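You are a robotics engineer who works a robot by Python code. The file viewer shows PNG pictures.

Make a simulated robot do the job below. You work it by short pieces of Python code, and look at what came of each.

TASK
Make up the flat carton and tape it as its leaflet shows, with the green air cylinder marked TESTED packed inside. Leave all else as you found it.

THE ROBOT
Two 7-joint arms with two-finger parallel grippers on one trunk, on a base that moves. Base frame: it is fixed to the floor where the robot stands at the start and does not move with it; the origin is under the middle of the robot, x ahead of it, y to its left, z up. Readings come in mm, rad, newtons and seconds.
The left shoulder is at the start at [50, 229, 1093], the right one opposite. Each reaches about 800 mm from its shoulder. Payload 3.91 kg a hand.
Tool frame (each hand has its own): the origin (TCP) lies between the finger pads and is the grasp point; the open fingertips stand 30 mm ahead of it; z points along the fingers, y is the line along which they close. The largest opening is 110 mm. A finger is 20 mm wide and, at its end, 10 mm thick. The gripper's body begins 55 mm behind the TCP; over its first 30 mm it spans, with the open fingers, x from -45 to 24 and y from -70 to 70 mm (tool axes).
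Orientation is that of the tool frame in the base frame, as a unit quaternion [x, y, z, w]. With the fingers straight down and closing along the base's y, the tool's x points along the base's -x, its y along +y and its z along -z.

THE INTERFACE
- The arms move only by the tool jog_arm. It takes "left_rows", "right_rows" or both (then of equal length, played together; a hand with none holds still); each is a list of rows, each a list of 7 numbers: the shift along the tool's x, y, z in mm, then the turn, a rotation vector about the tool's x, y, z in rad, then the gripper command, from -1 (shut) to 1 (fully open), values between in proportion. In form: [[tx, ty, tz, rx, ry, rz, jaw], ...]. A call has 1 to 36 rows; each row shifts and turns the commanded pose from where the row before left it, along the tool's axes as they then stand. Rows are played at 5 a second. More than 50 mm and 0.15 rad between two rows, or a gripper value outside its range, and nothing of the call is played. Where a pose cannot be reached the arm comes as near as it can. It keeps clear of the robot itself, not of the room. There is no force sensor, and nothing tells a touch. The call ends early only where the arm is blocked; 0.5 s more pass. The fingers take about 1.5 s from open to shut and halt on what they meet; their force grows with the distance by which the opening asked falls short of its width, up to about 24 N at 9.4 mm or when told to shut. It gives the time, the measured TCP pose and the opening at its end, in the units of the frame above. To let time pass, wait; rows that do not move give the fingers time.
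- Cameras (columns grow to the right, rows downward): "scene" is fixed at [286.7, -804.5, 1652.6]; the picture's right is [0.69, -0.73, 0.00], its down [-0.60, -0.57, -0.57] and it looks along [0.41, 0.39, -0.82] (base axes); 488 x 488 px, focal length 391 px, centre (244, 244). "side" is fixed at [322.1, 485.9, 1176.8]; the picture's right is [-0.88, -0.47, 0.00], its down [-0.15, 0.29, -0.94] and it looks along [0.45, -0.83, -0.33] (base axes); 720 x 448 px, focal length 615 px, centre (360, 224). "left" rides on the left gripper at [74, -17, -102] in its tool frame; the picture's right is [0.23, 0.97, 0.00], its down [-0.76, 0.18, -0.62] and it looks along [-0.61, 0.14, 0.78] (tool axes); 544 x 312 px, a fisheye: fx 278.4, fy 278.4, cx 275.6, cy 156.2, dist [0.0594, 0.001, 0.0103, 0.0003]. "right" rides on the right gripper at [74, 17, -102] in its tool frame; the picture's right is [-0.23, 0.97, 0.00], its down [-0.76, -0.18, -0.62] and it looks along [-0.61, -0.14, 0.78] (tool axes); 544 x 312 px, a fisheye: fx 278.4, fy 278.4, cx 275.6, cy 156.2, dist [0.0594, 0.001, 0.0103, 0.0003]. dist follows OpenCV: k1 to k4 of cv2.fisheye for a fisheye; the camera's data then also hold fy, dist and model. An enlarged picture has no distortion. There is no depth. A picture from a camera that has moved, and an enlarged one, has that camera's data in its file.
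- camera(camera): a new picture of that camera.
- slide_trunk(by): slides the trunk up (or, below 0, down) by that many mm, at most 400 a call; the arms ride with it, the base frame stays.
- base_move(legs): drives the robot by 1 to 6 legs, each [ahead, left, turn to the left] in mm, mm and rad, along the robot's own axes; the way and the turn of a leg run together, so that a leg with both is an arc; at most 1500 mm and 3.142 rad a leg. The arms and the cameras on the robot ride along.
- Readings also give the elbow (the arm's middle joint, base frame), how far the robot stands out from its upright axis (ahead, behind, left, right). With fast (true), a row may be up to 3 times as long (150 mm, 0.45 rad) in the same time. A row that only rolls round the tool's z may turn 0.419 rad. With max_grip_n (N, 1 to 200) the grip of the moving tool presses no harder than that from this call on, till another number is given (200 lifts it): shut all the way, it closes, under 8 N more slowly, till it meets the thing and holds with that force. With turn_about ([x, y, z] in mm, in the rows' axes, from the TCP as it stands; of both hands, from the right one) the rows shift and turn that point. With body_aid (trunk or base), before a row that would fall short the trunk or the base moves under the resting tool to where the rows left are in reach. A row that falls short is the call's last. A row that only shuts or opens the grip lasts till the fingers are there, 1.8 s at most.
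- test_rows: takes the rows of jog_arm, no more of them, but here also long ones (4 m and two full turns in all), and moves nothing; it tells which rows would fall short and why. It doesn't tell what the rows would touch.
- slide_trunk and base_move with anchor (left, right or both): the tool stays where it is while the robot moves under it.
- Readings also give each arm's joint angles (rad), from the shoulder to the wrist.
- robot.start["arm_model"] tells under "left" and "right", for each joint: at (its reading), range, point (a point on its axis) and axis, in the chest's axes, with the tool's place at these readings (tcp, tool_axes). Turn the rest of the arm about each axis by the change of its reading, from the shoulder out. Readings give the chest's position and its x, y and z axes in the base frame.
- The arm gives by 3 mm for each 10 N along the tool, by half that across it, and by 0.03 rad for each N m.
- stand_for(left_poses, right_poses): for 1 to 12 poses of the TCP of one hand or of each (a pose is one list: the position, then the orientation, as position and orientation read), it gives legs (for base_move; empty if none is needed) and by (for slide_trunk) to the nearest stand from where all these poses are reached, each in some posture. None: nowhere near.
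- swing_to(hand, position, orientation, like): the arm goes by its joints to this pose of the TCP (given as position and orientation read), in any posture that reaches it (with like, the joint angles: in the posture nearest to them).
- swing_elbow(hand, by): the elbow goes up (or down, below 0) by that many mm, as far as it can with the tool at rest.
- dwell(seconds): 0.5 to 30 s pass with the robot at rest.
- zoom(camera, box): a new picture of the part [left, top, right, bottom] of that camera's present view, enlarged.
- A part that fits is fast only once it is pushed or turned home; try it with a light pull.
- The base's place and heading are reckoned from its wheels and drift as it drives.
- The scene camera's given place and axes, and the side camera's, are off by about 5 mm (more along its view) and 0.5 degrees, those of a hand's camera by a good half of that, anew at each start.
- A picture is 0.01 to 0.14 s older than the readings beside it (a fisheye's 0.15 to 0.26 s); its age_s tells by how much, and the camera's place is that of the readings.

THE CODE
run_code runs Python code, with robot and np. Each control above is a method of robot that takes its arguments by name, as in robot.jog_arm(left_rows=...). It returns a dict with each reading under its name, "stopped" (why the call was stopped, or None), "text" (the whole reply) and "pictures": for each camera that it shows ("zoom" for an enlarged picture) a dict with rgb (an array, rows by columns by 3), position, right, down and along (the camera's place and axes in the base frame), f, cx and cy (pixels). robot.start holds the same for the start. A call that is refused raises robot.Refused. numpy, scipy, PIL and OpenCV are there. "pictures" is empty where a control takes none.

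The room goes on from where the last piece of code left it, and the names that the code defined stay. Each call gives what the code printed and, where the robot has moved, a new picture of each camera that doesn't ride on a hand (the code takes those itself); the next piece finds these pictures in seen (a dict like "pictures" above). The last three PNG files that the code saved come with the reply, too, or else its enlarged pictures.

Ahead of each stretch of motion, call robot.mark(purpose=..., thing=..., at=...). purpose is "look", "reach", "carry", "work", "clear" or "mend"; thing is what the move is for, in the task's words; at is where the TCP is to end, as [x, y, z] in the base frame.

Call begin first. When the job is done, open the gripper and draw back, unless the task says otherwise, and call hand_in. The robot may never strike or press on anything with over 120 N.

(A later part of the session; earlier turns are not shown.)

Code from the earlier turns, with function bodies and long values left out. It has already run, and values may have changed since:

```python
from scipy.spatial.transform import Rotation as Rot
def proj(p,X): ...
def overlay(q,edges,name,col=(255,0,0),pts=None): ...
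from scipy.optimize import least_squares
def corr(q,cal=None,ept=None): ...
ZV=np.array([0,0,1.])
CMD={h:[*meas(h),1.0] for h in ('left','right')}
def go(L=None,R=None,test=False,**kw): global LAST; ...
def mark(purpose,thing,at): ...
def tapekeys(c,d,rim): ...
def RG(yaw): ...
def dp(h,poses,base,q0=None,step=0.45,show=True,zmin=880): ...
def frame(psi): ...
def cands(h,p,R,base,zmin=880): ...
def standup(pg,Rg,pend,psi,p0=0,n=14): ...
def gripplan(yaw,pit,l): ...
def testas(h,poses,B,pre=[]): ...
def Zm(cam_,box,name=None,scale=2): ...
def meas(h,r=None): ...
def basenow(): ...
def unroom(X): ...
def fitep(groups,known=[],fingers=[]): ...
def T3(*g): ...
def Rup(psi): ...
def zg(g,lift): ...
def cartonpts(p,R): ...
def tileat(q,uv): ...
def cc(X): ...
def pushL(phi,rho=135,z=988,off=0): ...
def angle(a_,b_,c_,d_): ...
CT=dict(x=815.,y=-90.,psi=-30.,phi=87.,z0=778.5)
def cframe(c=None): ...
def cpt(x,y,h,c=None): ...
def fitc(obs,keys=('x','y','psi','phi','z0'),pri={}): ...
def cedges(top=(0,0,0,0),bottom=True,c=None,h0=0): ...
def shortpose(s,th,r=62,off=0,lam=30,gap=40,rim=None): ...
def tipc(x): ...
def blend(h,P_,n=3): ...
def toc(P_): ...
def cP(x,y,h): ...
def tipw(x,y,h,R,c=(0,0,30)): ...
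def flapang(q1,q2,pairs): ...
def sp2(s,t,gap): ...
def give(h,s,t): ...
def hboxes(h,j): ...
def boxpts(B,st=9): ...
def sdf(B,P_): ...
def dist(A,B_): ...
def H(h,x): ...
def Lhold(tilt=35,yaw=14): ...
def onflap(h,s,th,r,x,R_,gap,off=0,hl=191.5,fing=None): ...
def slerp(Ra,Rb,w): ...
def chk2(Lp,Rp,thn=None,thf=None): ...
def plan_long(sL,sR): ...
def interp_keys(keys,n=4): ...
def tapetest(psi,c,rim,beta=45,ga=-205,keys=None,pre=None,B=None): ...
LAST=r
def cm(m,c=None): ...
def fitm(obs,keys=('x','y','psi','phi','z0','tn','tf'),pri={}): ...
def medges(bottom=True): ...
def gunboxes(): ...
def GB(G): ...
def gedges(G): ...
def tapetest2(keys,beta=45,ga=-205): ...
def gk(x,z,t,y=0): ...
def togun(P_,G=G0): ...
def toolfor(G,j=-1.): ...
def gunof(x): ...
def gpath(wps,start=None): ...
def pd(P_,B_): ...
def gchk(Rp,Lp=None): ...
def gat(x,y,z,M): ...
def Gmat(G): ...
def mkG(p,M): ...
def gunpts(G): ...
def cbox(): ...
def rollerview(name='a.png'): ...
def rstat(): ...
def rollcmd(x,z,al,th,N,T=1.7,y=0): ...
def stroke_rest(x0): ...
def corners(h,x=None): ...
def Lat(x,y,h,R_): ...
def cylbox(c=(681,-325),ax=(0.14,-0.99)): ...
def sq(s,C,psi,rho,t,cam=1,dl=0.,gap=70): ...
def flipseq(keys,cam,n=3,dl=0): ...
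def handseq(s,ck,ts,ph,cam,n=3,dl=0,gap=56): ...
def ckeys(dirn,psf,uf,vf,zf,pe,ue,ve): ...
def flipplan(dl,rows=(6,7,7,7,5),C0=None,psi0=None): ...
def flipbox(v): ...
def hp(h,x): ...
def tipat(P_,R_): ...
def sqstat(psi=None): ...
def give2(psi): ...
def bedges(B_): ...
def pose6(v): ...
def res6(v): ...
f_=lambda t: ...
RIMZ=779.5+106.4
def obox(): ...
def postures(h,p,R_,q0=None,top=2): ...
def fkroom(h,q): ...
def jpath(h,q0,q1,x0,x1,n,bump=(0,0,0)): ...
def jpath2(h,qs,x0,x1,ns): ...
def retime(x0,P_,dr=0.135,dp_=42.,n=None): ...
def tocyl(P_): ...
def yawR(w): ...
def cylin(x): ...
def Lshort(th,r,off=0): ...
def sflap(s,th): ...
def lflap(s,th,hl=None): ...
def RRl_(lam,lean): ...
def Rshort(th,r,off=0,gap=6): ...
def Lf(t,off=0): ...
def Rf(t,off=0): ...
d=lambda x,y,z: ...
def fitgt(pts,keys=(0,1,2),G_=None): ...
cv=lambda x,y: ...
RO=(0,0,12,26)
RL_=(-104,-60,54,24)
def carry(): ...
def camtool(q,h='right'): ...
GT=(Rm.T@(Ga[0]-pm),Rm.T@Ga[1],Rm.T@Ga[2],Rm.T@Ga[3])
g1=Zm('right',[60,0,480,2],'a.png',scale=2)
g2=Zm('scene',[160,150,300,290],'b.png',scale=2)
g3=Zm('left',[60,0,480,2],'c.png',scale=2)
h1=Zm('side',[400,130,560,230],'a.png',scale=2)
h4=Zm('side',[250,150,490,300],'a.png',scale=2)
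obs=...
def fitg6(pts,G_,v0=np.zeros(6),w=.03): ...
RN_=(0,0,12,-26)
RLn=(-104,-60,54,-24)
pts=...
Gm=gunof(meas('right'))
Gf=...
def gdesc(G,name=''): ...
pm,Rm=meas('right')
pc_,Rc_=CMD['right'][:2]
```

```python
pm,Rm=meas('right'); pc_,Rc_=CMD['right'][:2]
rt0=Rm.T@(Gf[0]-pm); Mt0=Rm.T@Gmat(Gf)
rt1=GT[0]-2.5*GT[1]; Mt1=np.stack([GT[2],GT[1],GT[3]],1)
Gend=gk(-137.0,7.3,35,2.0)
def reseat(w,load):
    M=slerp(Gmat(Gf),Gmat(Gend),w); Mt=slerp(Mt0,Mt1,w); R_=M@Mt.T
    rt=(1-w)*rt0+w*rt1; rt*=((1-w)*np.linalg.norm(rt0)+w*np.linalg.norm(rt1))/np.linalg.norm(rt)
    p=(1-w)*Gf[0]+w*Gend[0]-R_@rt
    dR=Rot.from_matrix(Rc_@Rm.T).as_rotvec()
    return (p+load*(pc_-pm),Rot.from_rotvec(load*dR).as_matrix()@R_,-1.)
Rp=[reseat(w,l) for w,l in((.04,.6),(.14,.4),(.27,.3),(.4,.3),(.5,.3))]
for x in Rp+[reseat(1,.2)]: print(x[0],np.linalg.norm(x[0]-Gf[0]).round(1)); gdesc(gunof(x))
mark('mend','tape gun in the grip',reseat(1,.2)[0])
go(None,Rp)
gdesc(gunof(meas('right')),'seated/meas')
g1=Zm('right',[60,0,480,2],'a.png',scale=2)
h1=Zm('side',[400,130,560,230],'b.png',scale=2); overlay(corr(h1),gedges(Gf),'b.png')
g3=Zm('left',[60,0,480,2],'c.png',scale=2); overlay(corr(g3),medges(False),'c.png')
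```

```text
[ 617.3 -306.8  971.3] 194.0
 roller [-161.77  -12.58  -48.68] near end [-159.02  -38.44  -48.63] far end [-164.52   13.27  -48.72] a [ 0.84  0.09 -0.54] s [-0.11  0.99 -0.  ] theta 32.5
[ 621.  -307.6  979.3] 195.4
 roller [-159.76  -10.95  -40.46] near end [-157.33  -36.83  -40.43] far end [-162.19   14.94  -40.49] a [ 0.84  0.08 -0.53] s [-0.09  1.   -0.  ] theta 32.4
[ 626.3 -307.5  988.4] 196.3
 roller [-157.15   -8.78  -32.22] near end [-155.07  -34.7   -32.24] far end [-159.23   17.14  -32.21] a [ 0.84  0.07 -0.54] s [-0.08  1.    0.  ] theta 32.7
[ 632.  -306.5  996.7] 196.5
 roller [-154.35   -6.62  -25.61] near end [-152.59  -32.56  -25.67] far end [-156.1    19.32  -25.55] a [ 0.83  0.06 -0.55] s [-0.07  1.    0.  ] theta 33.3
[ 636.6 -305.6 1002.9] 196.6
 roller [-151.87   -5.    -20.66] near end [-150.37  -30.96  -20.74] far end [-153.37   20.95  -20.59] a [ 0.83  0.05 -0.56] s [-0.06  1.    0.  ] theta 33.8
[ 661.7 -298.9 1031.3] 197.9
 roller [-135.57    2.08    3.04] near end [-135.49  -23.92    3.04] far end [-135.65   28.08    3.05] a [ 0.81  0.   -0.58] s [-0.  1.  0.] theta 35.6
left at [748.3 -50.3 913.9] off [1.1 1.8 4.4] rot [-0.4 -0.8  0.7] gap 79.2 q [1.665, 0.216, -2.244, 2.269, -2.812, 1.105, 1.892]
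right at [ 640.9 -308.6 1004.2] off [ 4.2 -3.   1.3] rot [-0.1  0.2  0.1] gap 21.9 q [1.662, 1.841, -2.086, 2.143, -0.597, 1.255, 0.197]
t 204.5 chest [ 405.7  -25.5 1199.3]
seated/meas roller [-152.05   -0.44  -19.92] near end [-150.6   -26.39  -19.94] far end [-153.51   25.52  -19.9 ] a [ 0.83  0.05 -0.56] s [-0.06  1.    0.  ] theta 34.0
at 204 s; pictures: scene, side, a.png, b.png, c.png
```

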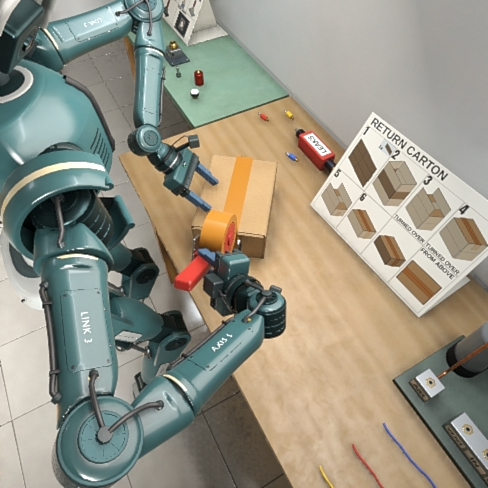

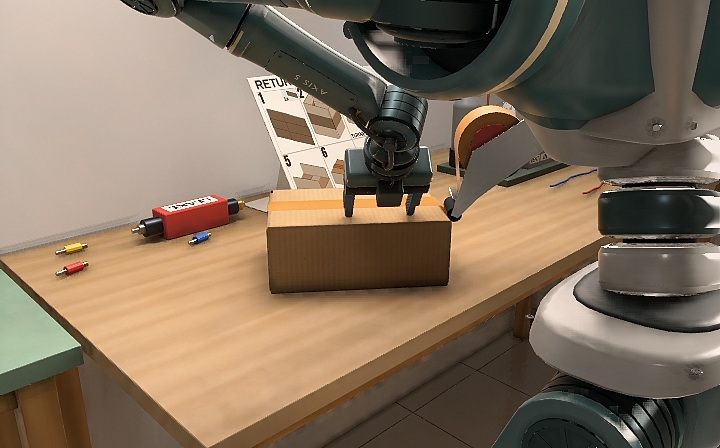

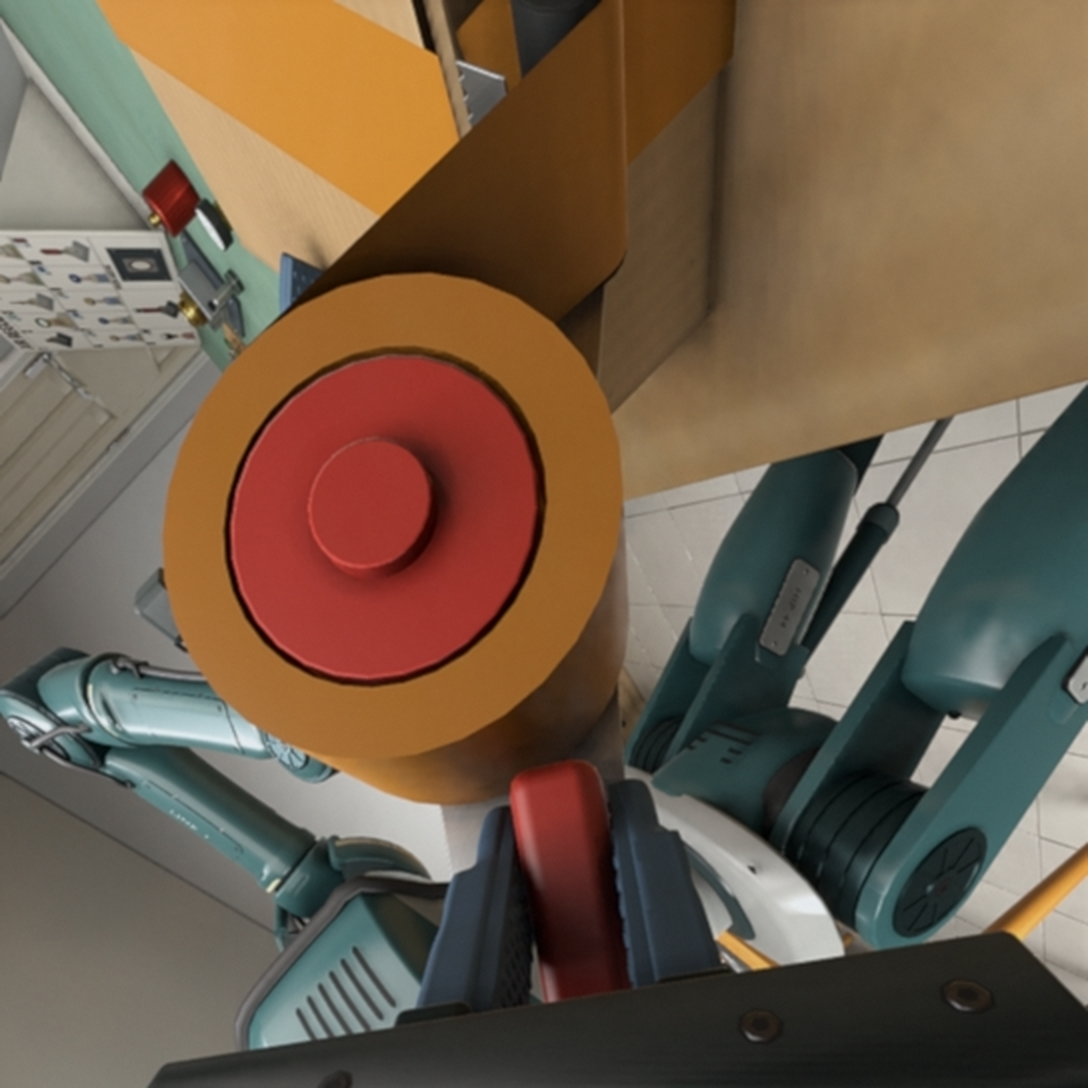

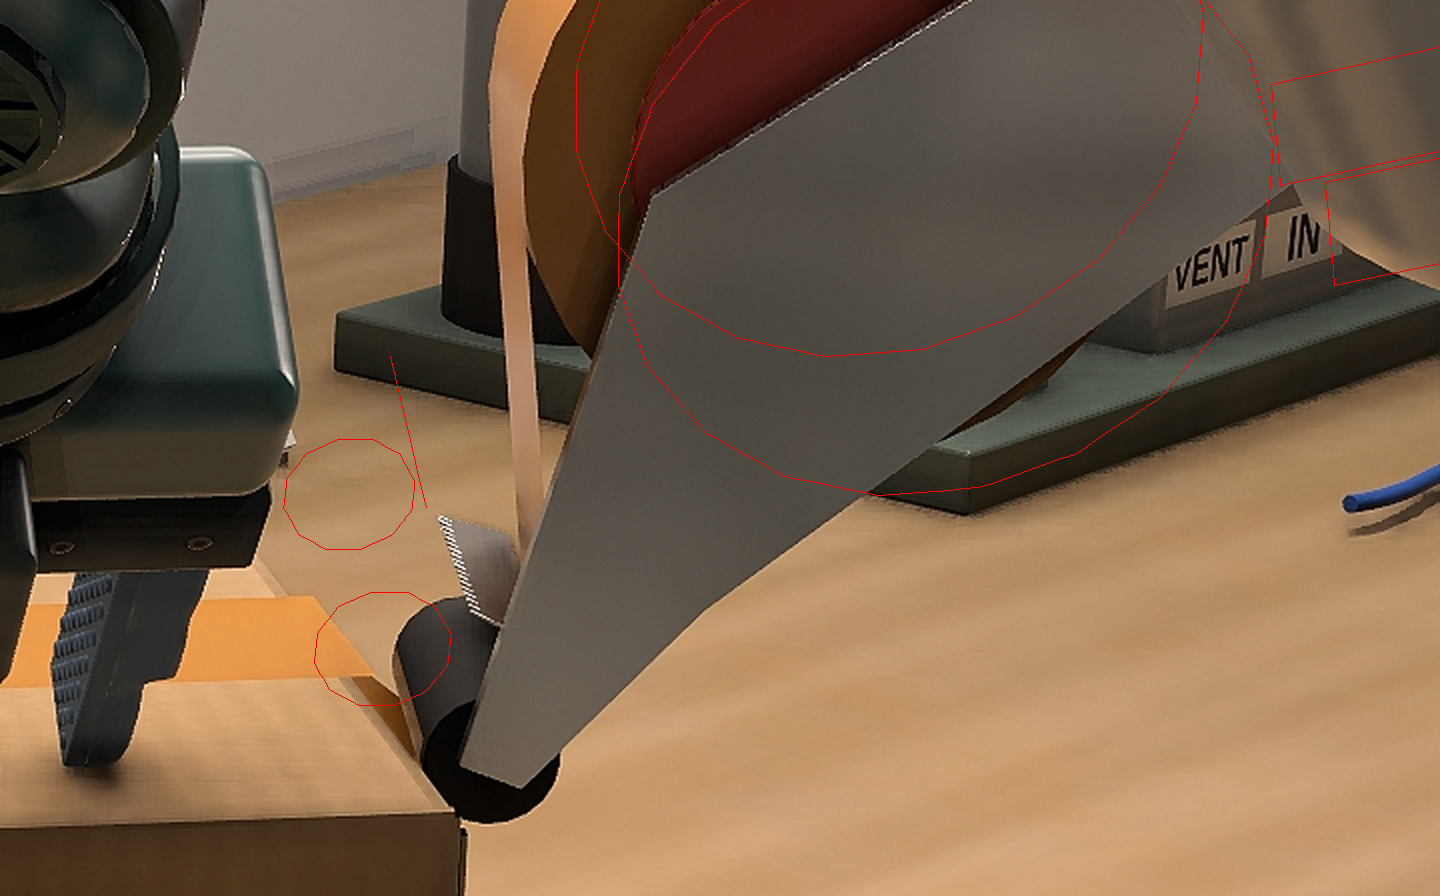

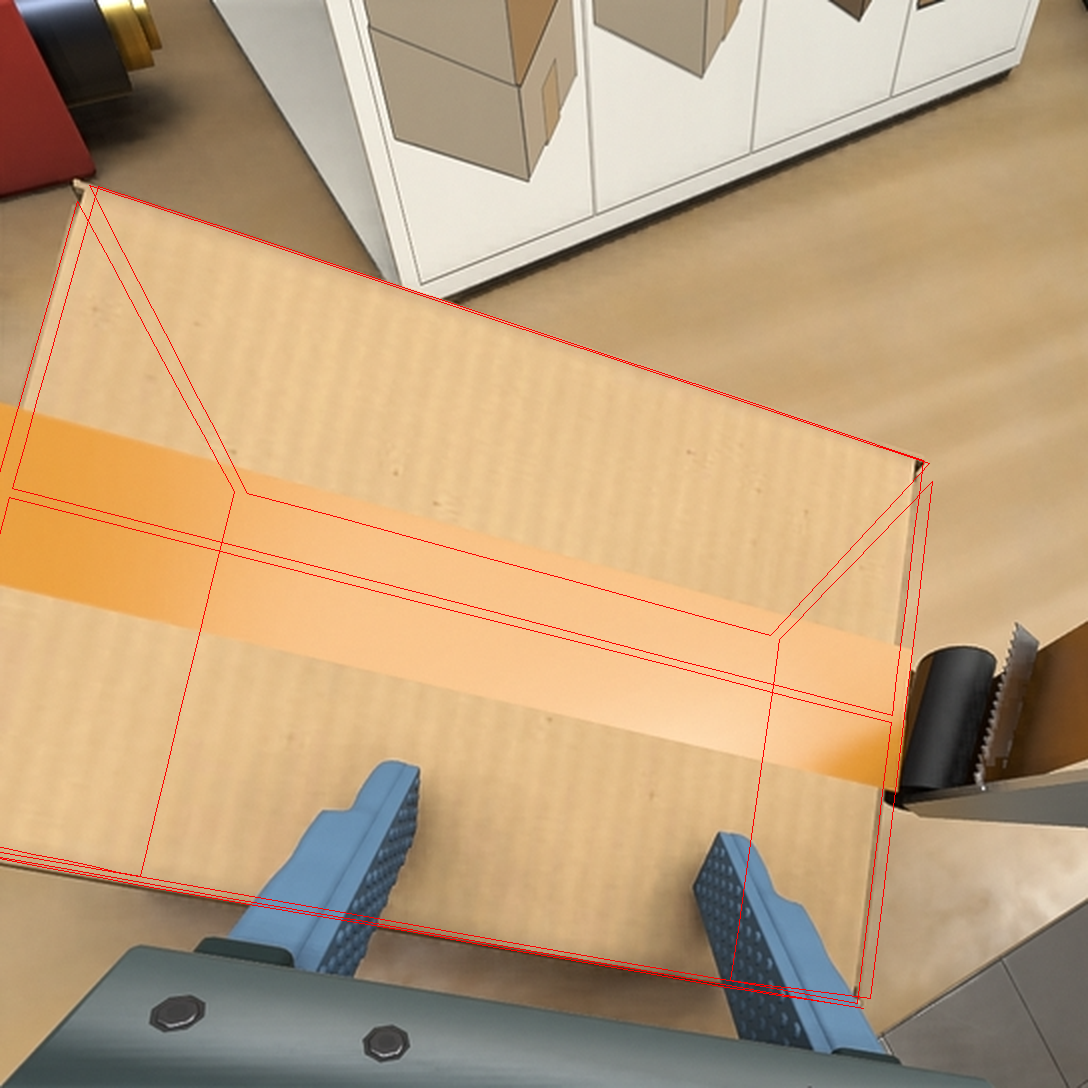

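```python
g2=Zm('scene',[180,145,300,265],'a.png',scale=2)
g1w=Zm('right',[40,0,520,2],'b.png',scale=2)
h5=Zm('side',[415,170,495,230],'c.png',scale=2)
```

```text
at 204 s; pictures: a.png, b.png, c.png
```

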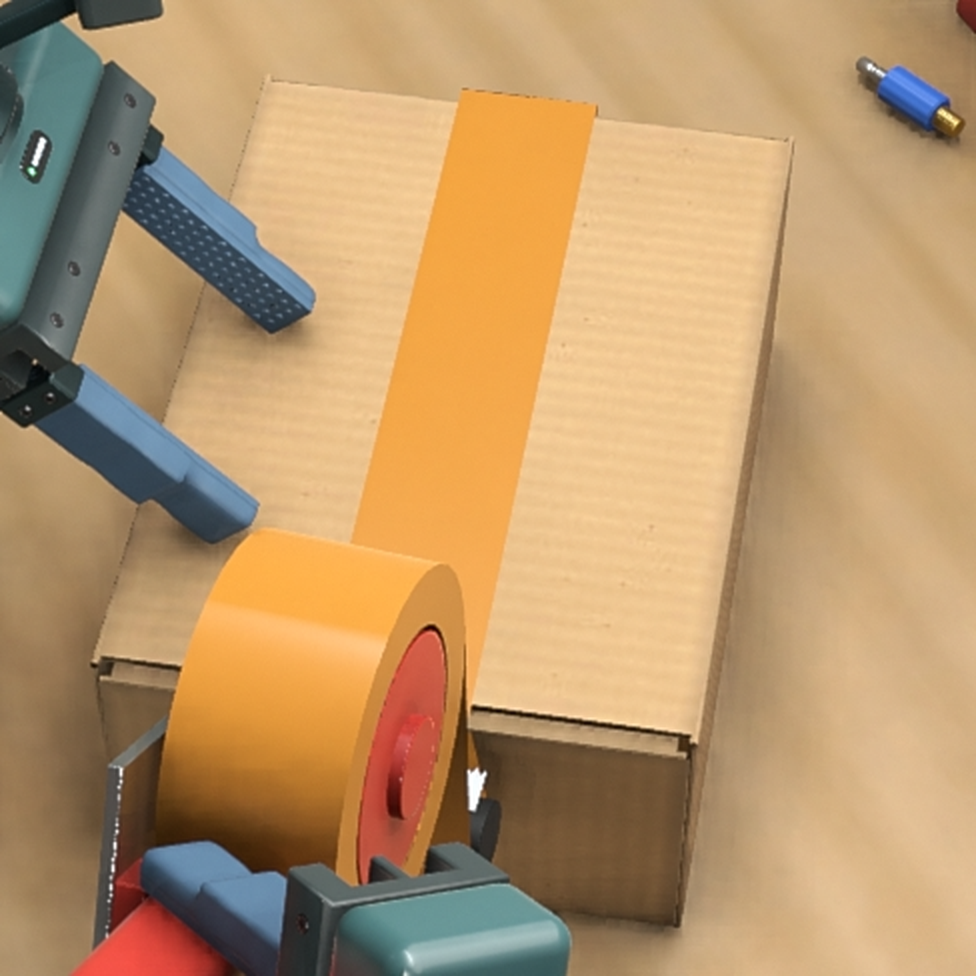

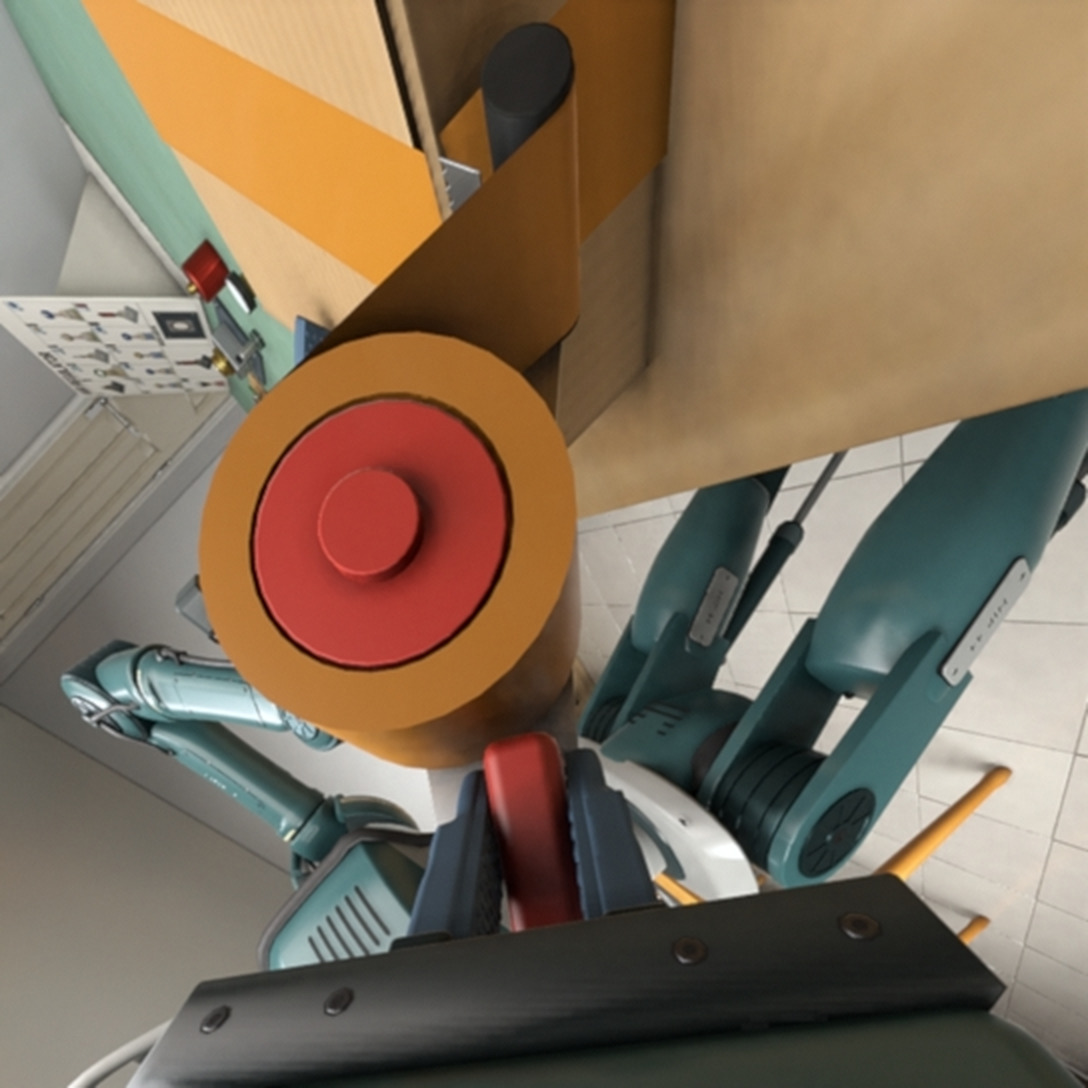

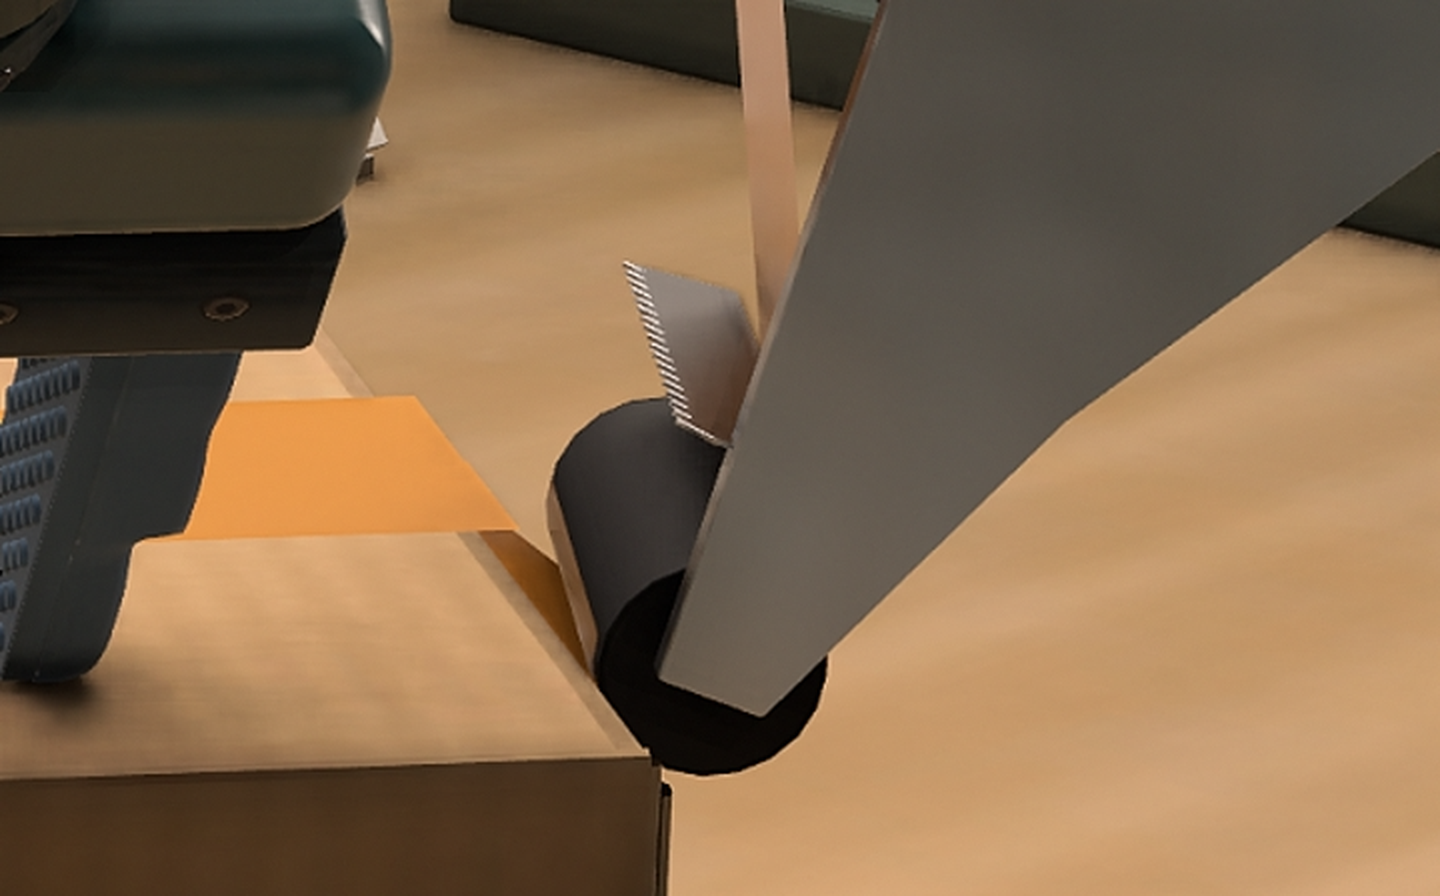

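```python
obs=[(g2,(794,138),(129.5,92,104.2)),(g2,(268,76),(129.5,-92,104.2)),(g2,(697,742),(-129.5,92,104.2)),(g2,(93,663),(-129.5,-92,104.2)),(g2,(680,926),(-131,91,2)),
(g3,(76,180),(129.5,92,104.2)),(g3,(922,461),(-129.5,92,104.2)),(g3,(858,1000),(-129.5,-92,104.2)),(g1w,(648,366),(-131,-91,2)),(h5,(655,758),(-129.5,-92,104.2))]
fitm(obs,keys=('x','y','psi')); O,Xh,Yh=cframe()
pts=[(g1w,p,RL_) for p in((410,332),(199,560),(370,731),(575,510),(520,372),(250,410),(520,660),(260,680))]+[(g1w,p,RO) for p in((535,22),(482,80),(515,117),(574,60))]+\
 [(g2,p,RL_) for p in((442,562),(335,850),(465,640))]+[(g2,p,RLn) for p in((258,528),(157,830))]+\
 [(h5,p,RN_) for p in((690,570),(595,670),(705,776),(828,670))]+[(h5,(625,262),(-12,-26.5,26))]
Gf=fitg6(pts,gunof(meas('right'))); gdesc(Gf,'actual'); gdesc(gunof(CMD['right']),'old seat/cmd')
Gf1=fitg6(pts[:12],gunof(meas('right')),w=.1); gdesc(Gf1,'hand camera only')
for q,n in((g2,'a.png'),(g1w,'b.png'),(h5,'c.png')): overlay(corr(q),gedges(Gf)+medges(False),n)
```

```text
{'x': 828.7, 'y': -73.0, 'psi': -38.2, 'phi': 90.0, 'z0': 779.3, 'tn': 90.0, 'tf': 90.0, 'hr': 104.2} res [ 1.3 -0.4  2.1 -1.   0.5 -0.1  1.6 -1.4 -0.7  0.3  0.7  4.7  0.2  2.5 -0.5  4.6  2.1 -5.5 -2.  -1.4]
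shift a,n,s / turn a,n,s [-4.   1.6 -9.9 -0.2  4.8 -0.2] res [-1.2  0.4  0.5 -1.4 -0.9  0.5  0.4 -2.6  0.4  0.3  0.2 -0.7 -1.1  0.   0.5 -1.2 -1.  -0.9 -0.   0.4  0.4 -0.4 -1.8 -0.1  0.  -0.3 -0.   0.1 -0. ]
actual roller [-159.98    8.03  -18.98] near end [-156.72  -17.73  -20.31] far end [-163.24   33.79  -17.65] a [ 0.82  0.13 -0.56] s [-0.13  0.99  0.05] theta 34.3
old seat/cmd roller [-154.14   -3.31  -20.66] near end [-152.59  -29.27  -20.74] far end [-155.69   22.64  -20.59] a [ 0.83  0.05 -0.56] s [-0.06  1.    0.  ] theta 33.8
shift a,n,s / turn a,n,s [ -2.2   0.6 -13.7   0.5   6.   -0.3] res [-0.7  0.8  0.7 -0.7  0.5 -0.1  0.3 -1.8 -0.1 -0.2 -0.3 -0.2 -0.2  0.1 -1.4  0.   0.6 -0. ]
hand camera only roller [-158.53    7.79  -19.37] near end [-154.67  -17.88  -20.72] far end [-162.39   33.47  -18.02] a [ 0.81  0.15 -0.56] s [-0.15  0.99  0.05] theta 34.5
at 204 s; pictures: a.png, b.png, c.png
```

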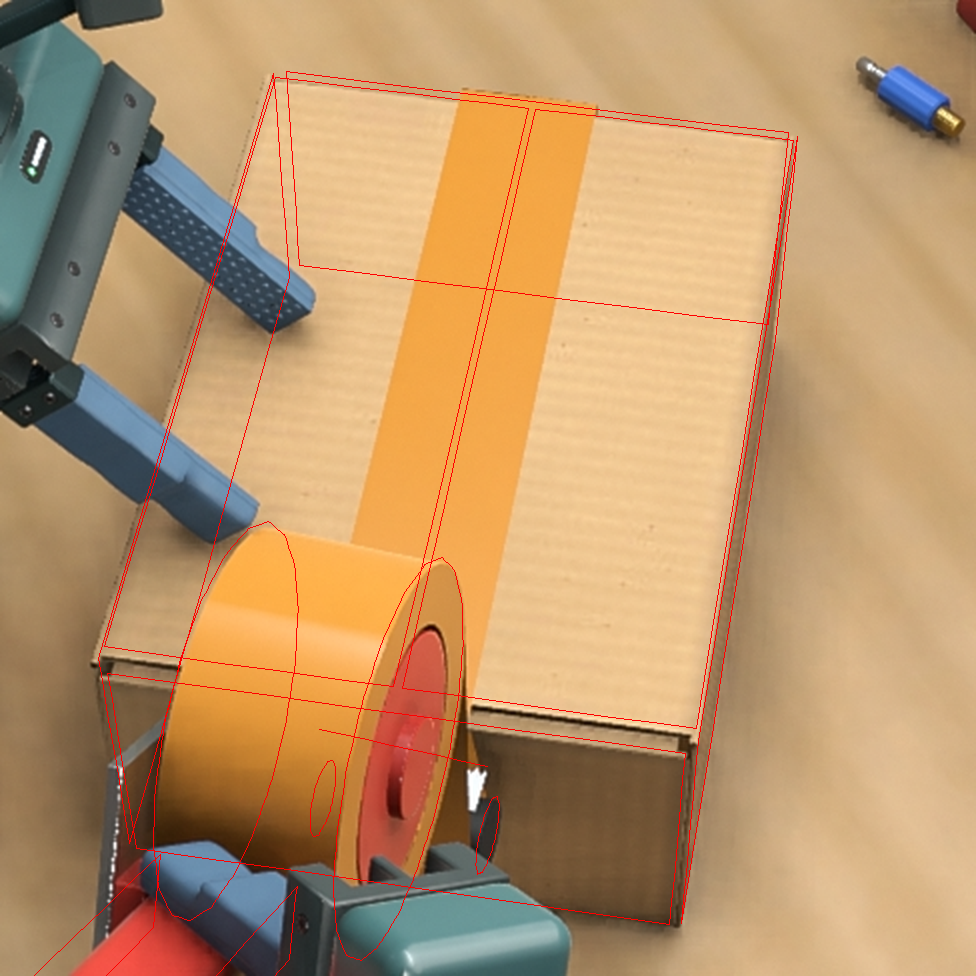

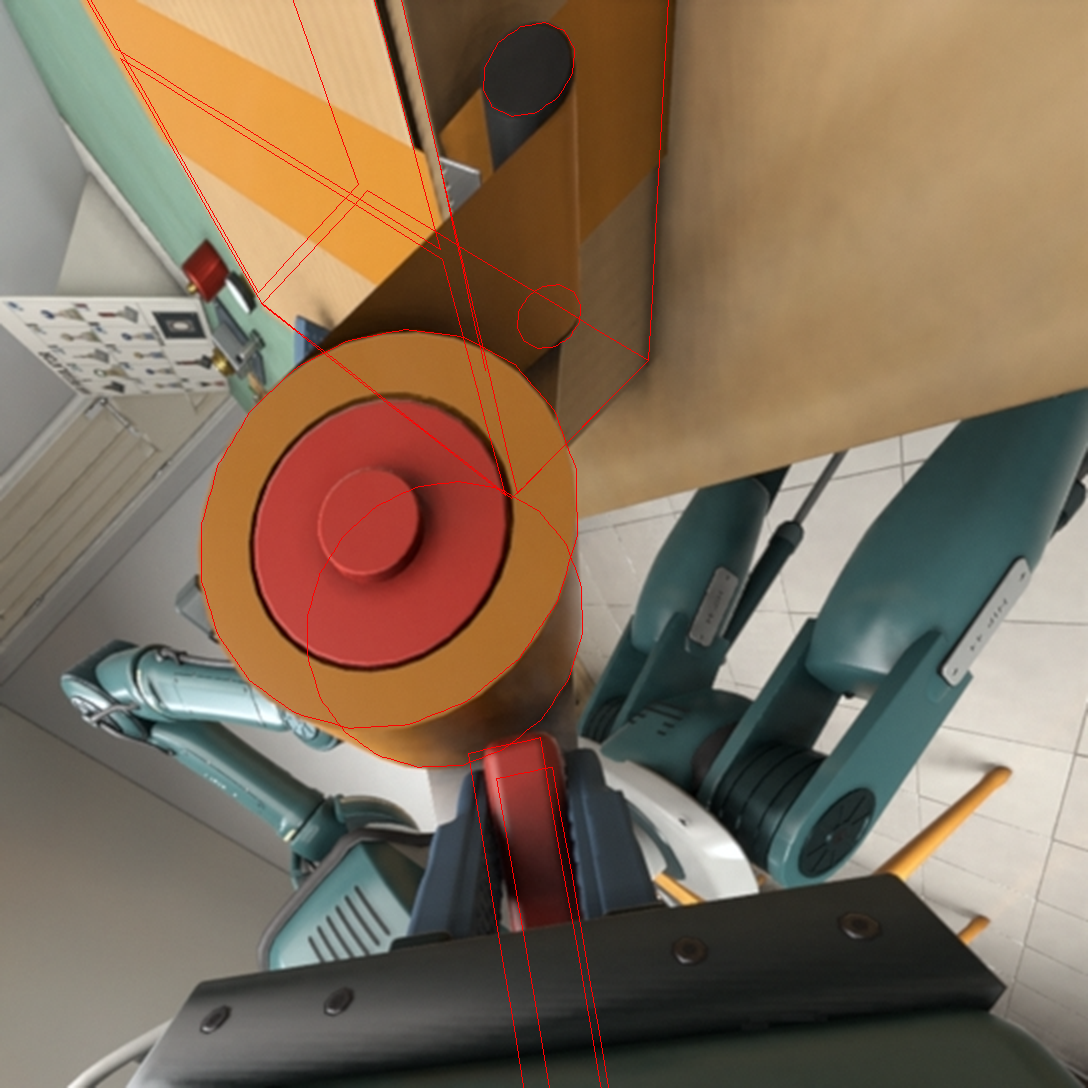

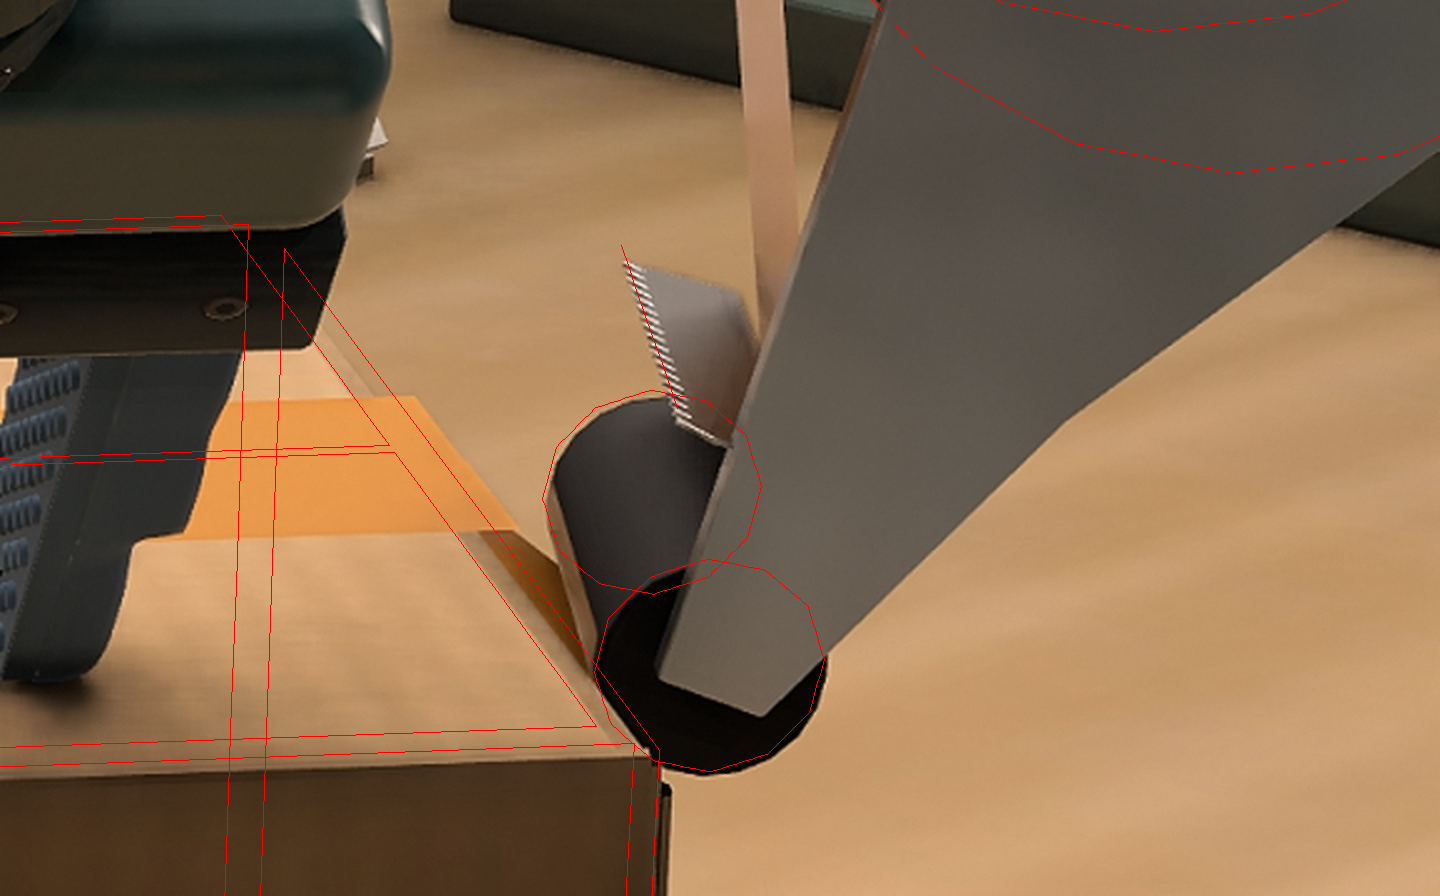

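```python
Ma=slerp(Gmat(Gf),Gmat(Gf1),.4); Ga=mkG(gk(-158.4,-19.2,0,7.8)[0],Ma); pm,Rm=CMD['right'][:2]
GT_before=GT; GT=(Rm.T@(Ga[0]-pm),Rm.T@Ga[1],Rm.T@Ga[2],Rm.T@Ga[3]); print(GT)
Rp=gpath([(gk(-148,-10.5,32,0.5),3)])+[toolfor(G) for G in(rollcmd(-145,-10,180,32,3,T=.3),rollcmd(-145,-10,180,32,6,T=.8),rollcmd(-145,-11,180,32,8,T=1.))]
for x in Rp: gdesc(gunof(x))
mark('work','tape on the right end wall',Rp[-1][0])
go(None,Rp); rstat(); print(corners('left'))
g1w=Zm('right',[40,0,520,2],'a.png',scale=2); overlay(corr(g1w),gedges(gunof(meas('right'))),'a.png')
h5=Zm('side',[415,170,495,230],'b.png',scale=2)
g3=Zm('left',[60,0,480,2],'c.png',scale=2); overlay(corr(g3),medges(False),'c.png')
```

```text
(array([142.3,  33.3, 133.9]), array([0.8, 0. , 0.6]), array([-0.,  1., -0.]), array([ 0.6,  0. , -0.8]))
 roller [-154.93    5.37  -16.3 ] near end [-152.59  -20.51  -17.18] far end [-157.28   31.25  -15.42] a [ 0.83  0.09 -0.55] s [-0.09  1.    0.03] theta 33.6
 roller [-151.47    2.93  -13.4 ] near end [-150.29  -23.04  -13.83] far end [-152.64   28.9   -12.97] a [ 0.84  0.05 -0.54] s [-0.05  1.    0.02] theta 32.8
 roller [-148.     0.5  -10.5] near end [-148.   -25.5  -10.5] far end [-148.    26.5  -10.5] a [ 0.85 -0.   -0.53] s [-0.  1. -0.] theta 32.0
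 roller [-142.53    0.     -7.95] near end [-142.53  -26.     -7.95] far end [-142.53   26.     -7.95] a [ 0.85 -0.   -0.52] s [0. 1. 0.] theta 31.4
 roller [-140.22    0.     -6.16] near end [-140.22  -26.     -6.16] far end [-140.22   26.     -6.16] a [ 0.86 -0.   -0.51] s [-0.  1.  0.] theta 30.9
 roller [-138.58    0.     -5.79] near end [-138.58  -26.     -5.79] far end [-138.58   26.     -5.79] a [ 0.86 -0.   -0.51] s [0. 1. 0.] theta 30.5
left at [748.3 -50.3 913.9] off [1.1 1.8 4.4] rot [-0.5 -0.8  0.5] gap 79.2 q [1.665, 0.218, -2.246, 2.267, -2.812, 1.103, 1.892]
right at [ 660.6 -312.2 1007.1] off [ 2.5 -3.7  0.3] rot [-1.   0.8  0.1] gap 22.1 q [1.67, 1.674, -2.107, 2.005, -0.492, 1.363, 0.094]
t 205.7 chest [ 405.2  -25.8 1199.4]
roller [-142.8    3.9   -8.9] cmd [-138.6    0.    -5.8] theta 31.8 / 30.5 roll tilt -0.0 elbow [ 448. -563. 1189.]
[[-76.9 -64.3 105.7]
 [ 13.1 -63.9 105.9]]
at 206 s; pictures: scene, side, a.png, b.png, c.png
```

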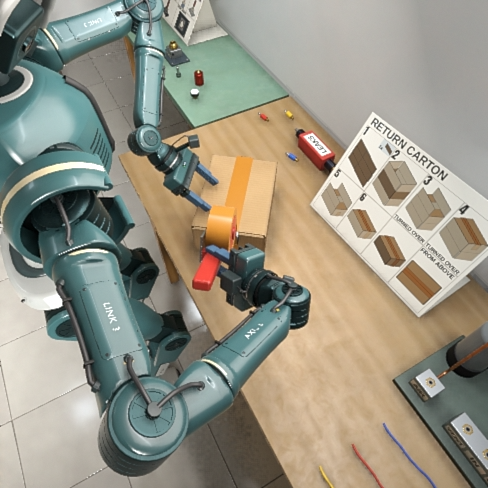

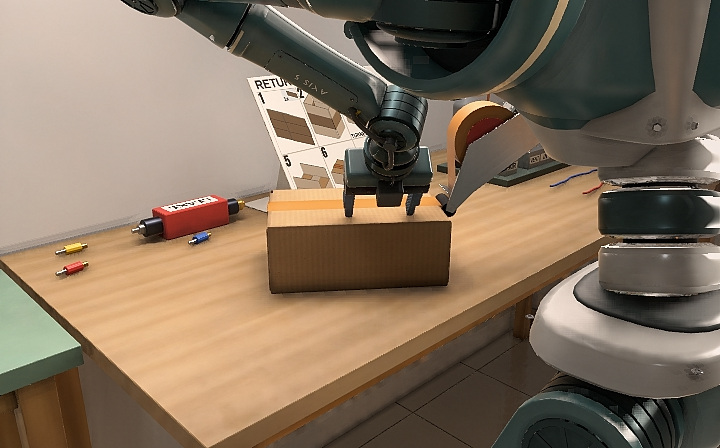

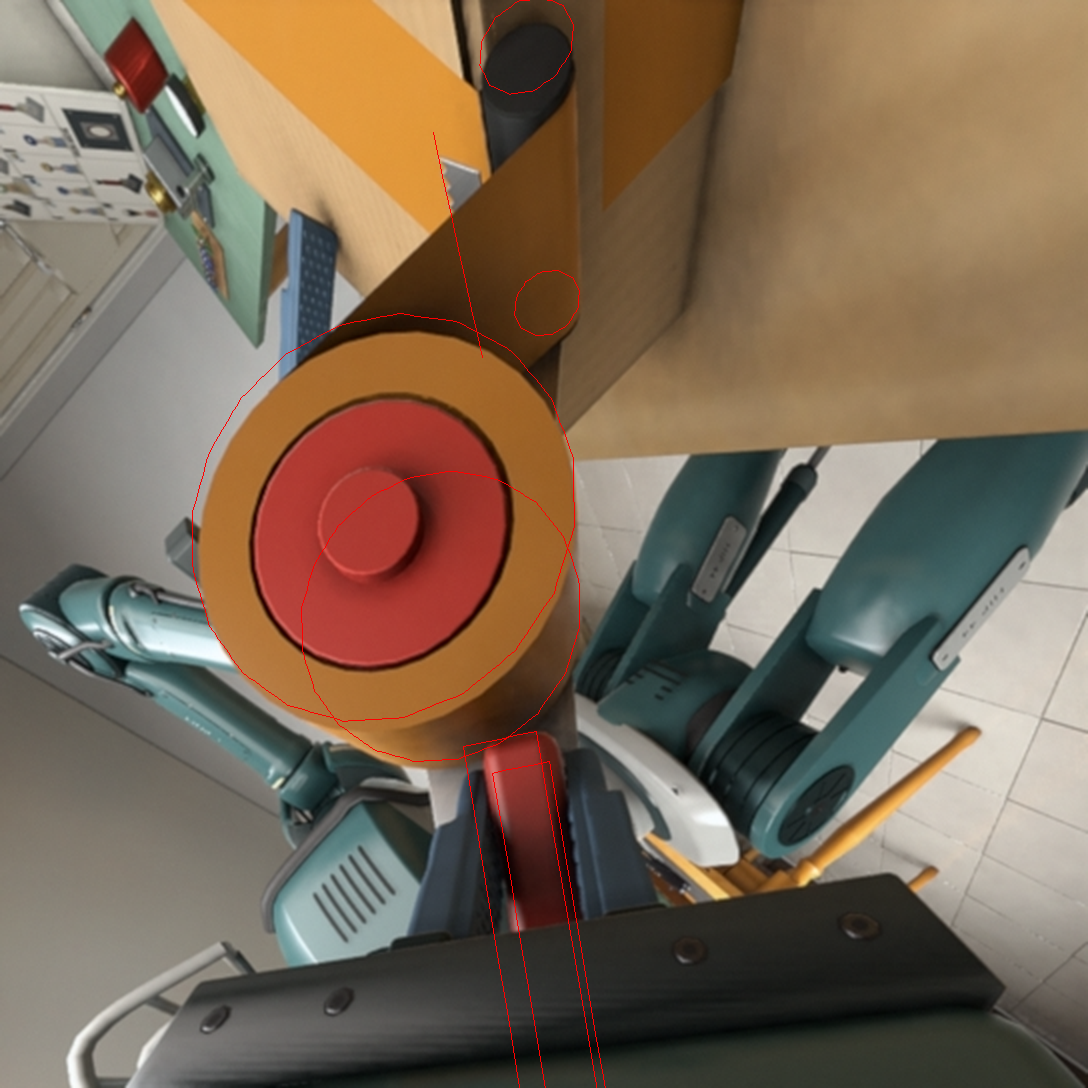

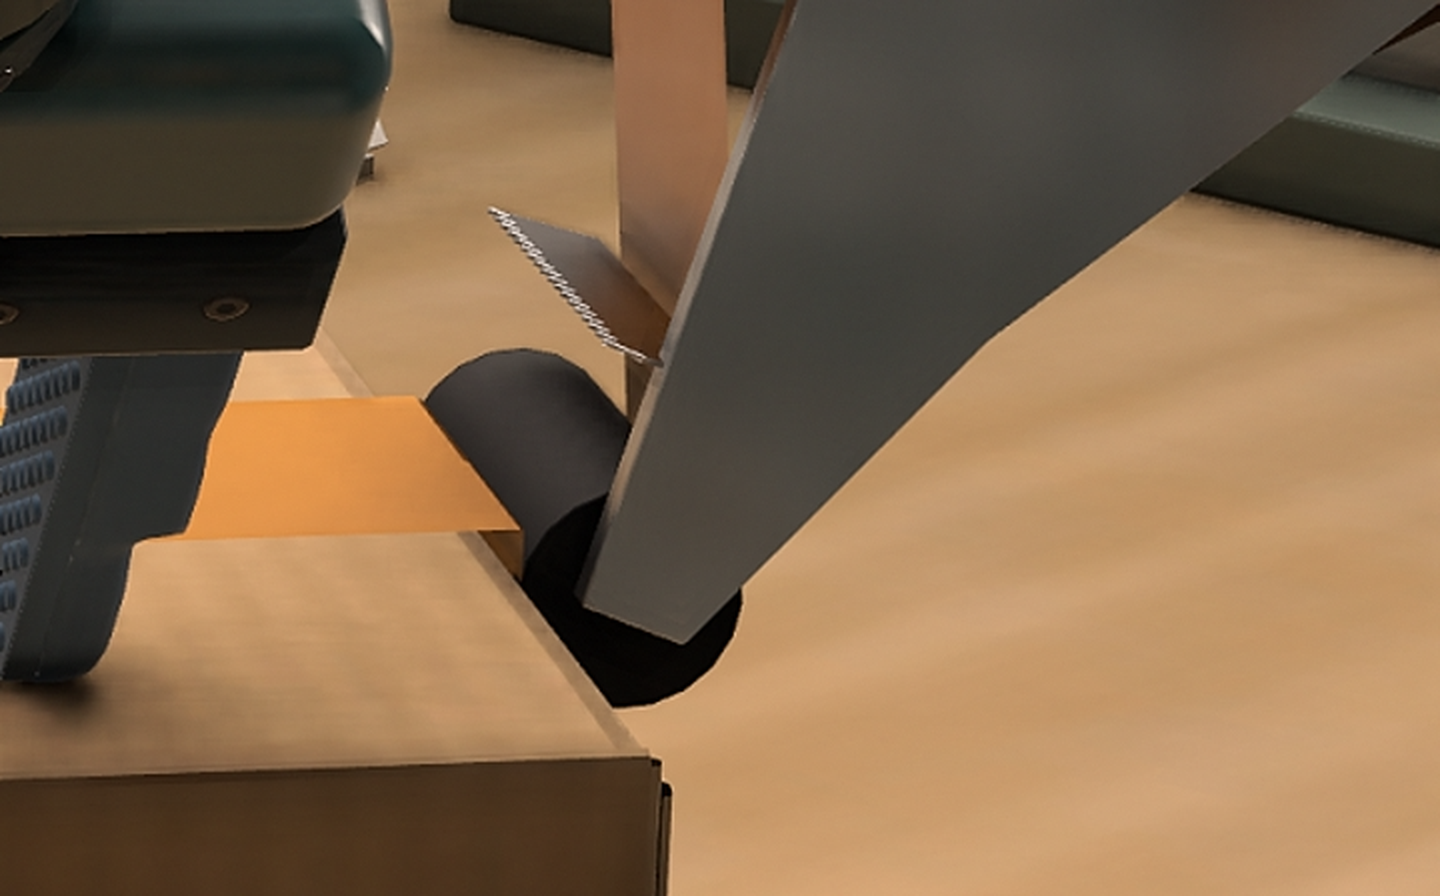

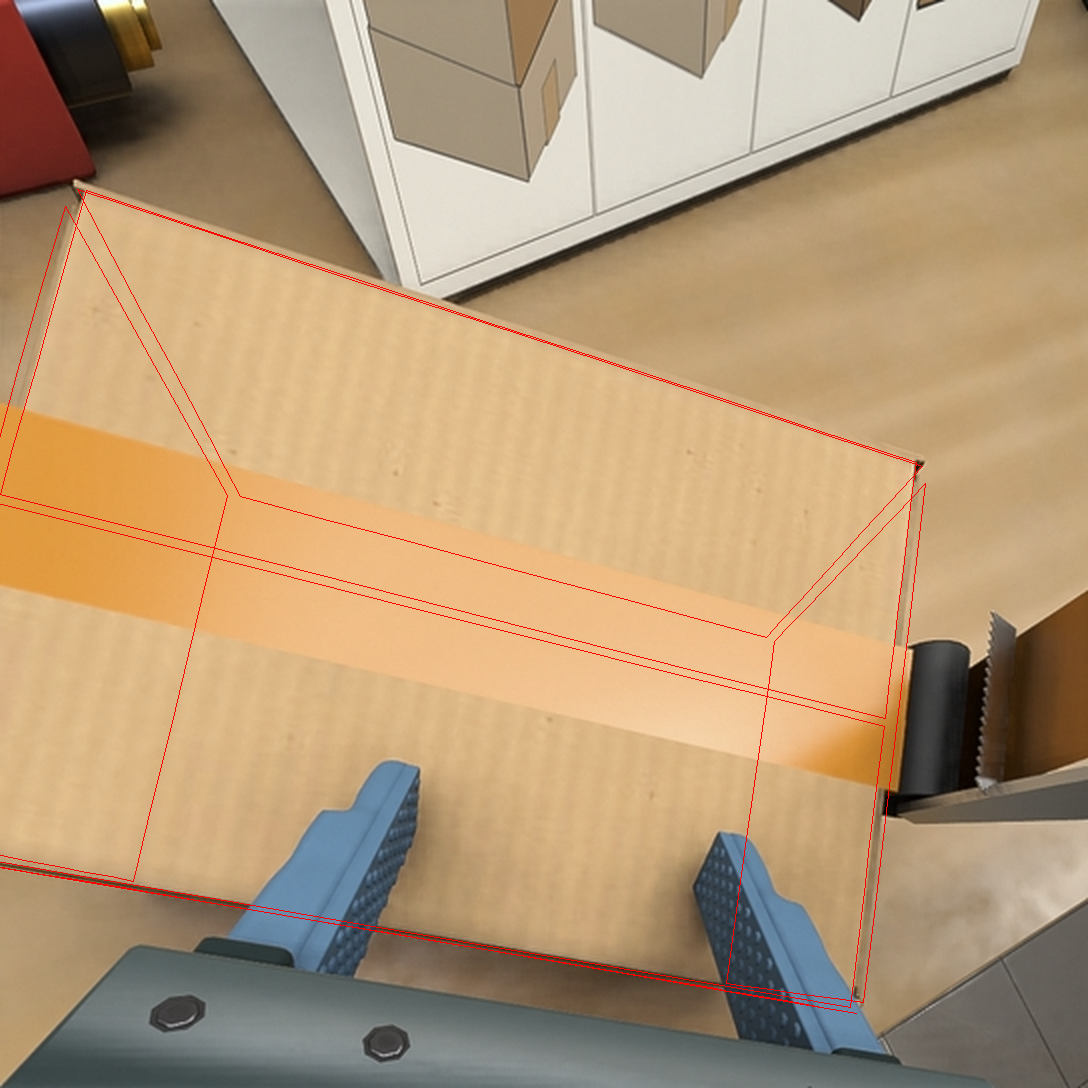

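```python
Rp=[toolfor(rollcmd(-145,z,180,th,8.5,T=1.6)) for z,th in((-20,32),(-31,32.5),(-42,33),(-53,33.5),(-62,34))]
mark('work','tape on the right end wall',Rp[-1][0])
go(None,Rp); rstat(); print(corners('left'))
g1w=Zm('right',[40,0,520,2],'a.png',scale=2)
g2=Zm('scene',[180,175,290,285],'b.png',scale=2)
g3=Zm('left',[60,0,480,2],'c.png',scale=2); overlay(corr(g3),medges(False),'c.png')
```

```text
left at [748.3 -50.3 913.9] off [1.1 1.8 4.4] rot [-0.5 -0.8  0.5] gap 79.2 q [1.665, 0.218, -2.246, 2.267, -2.812, 1.103, 1.892]
right at [ 663.  -308.3  958.7] off [ 1.9 -3.6 -2. ] rot [-0.8  0.8  0.2] gap 22.4 q [1.58, 1.567, -2.18, 1.93, -0.48, 1.272, -0.028]
t 207.1 chest [ 405.4  -25.7 1199.4]
roller [-142.6    2.8  -61.9] cmd [-138.1    0.   -57. ] theta 33.7 / 32.5 roll tilt -0.1 elbow [ 473. -564. 1188.]
[[-76.9 -64.3 105.7]
 [ 13.1 -63.9 105.9]]
at 207 s; pictures: scene, side, a.png, b.png, c.png
```

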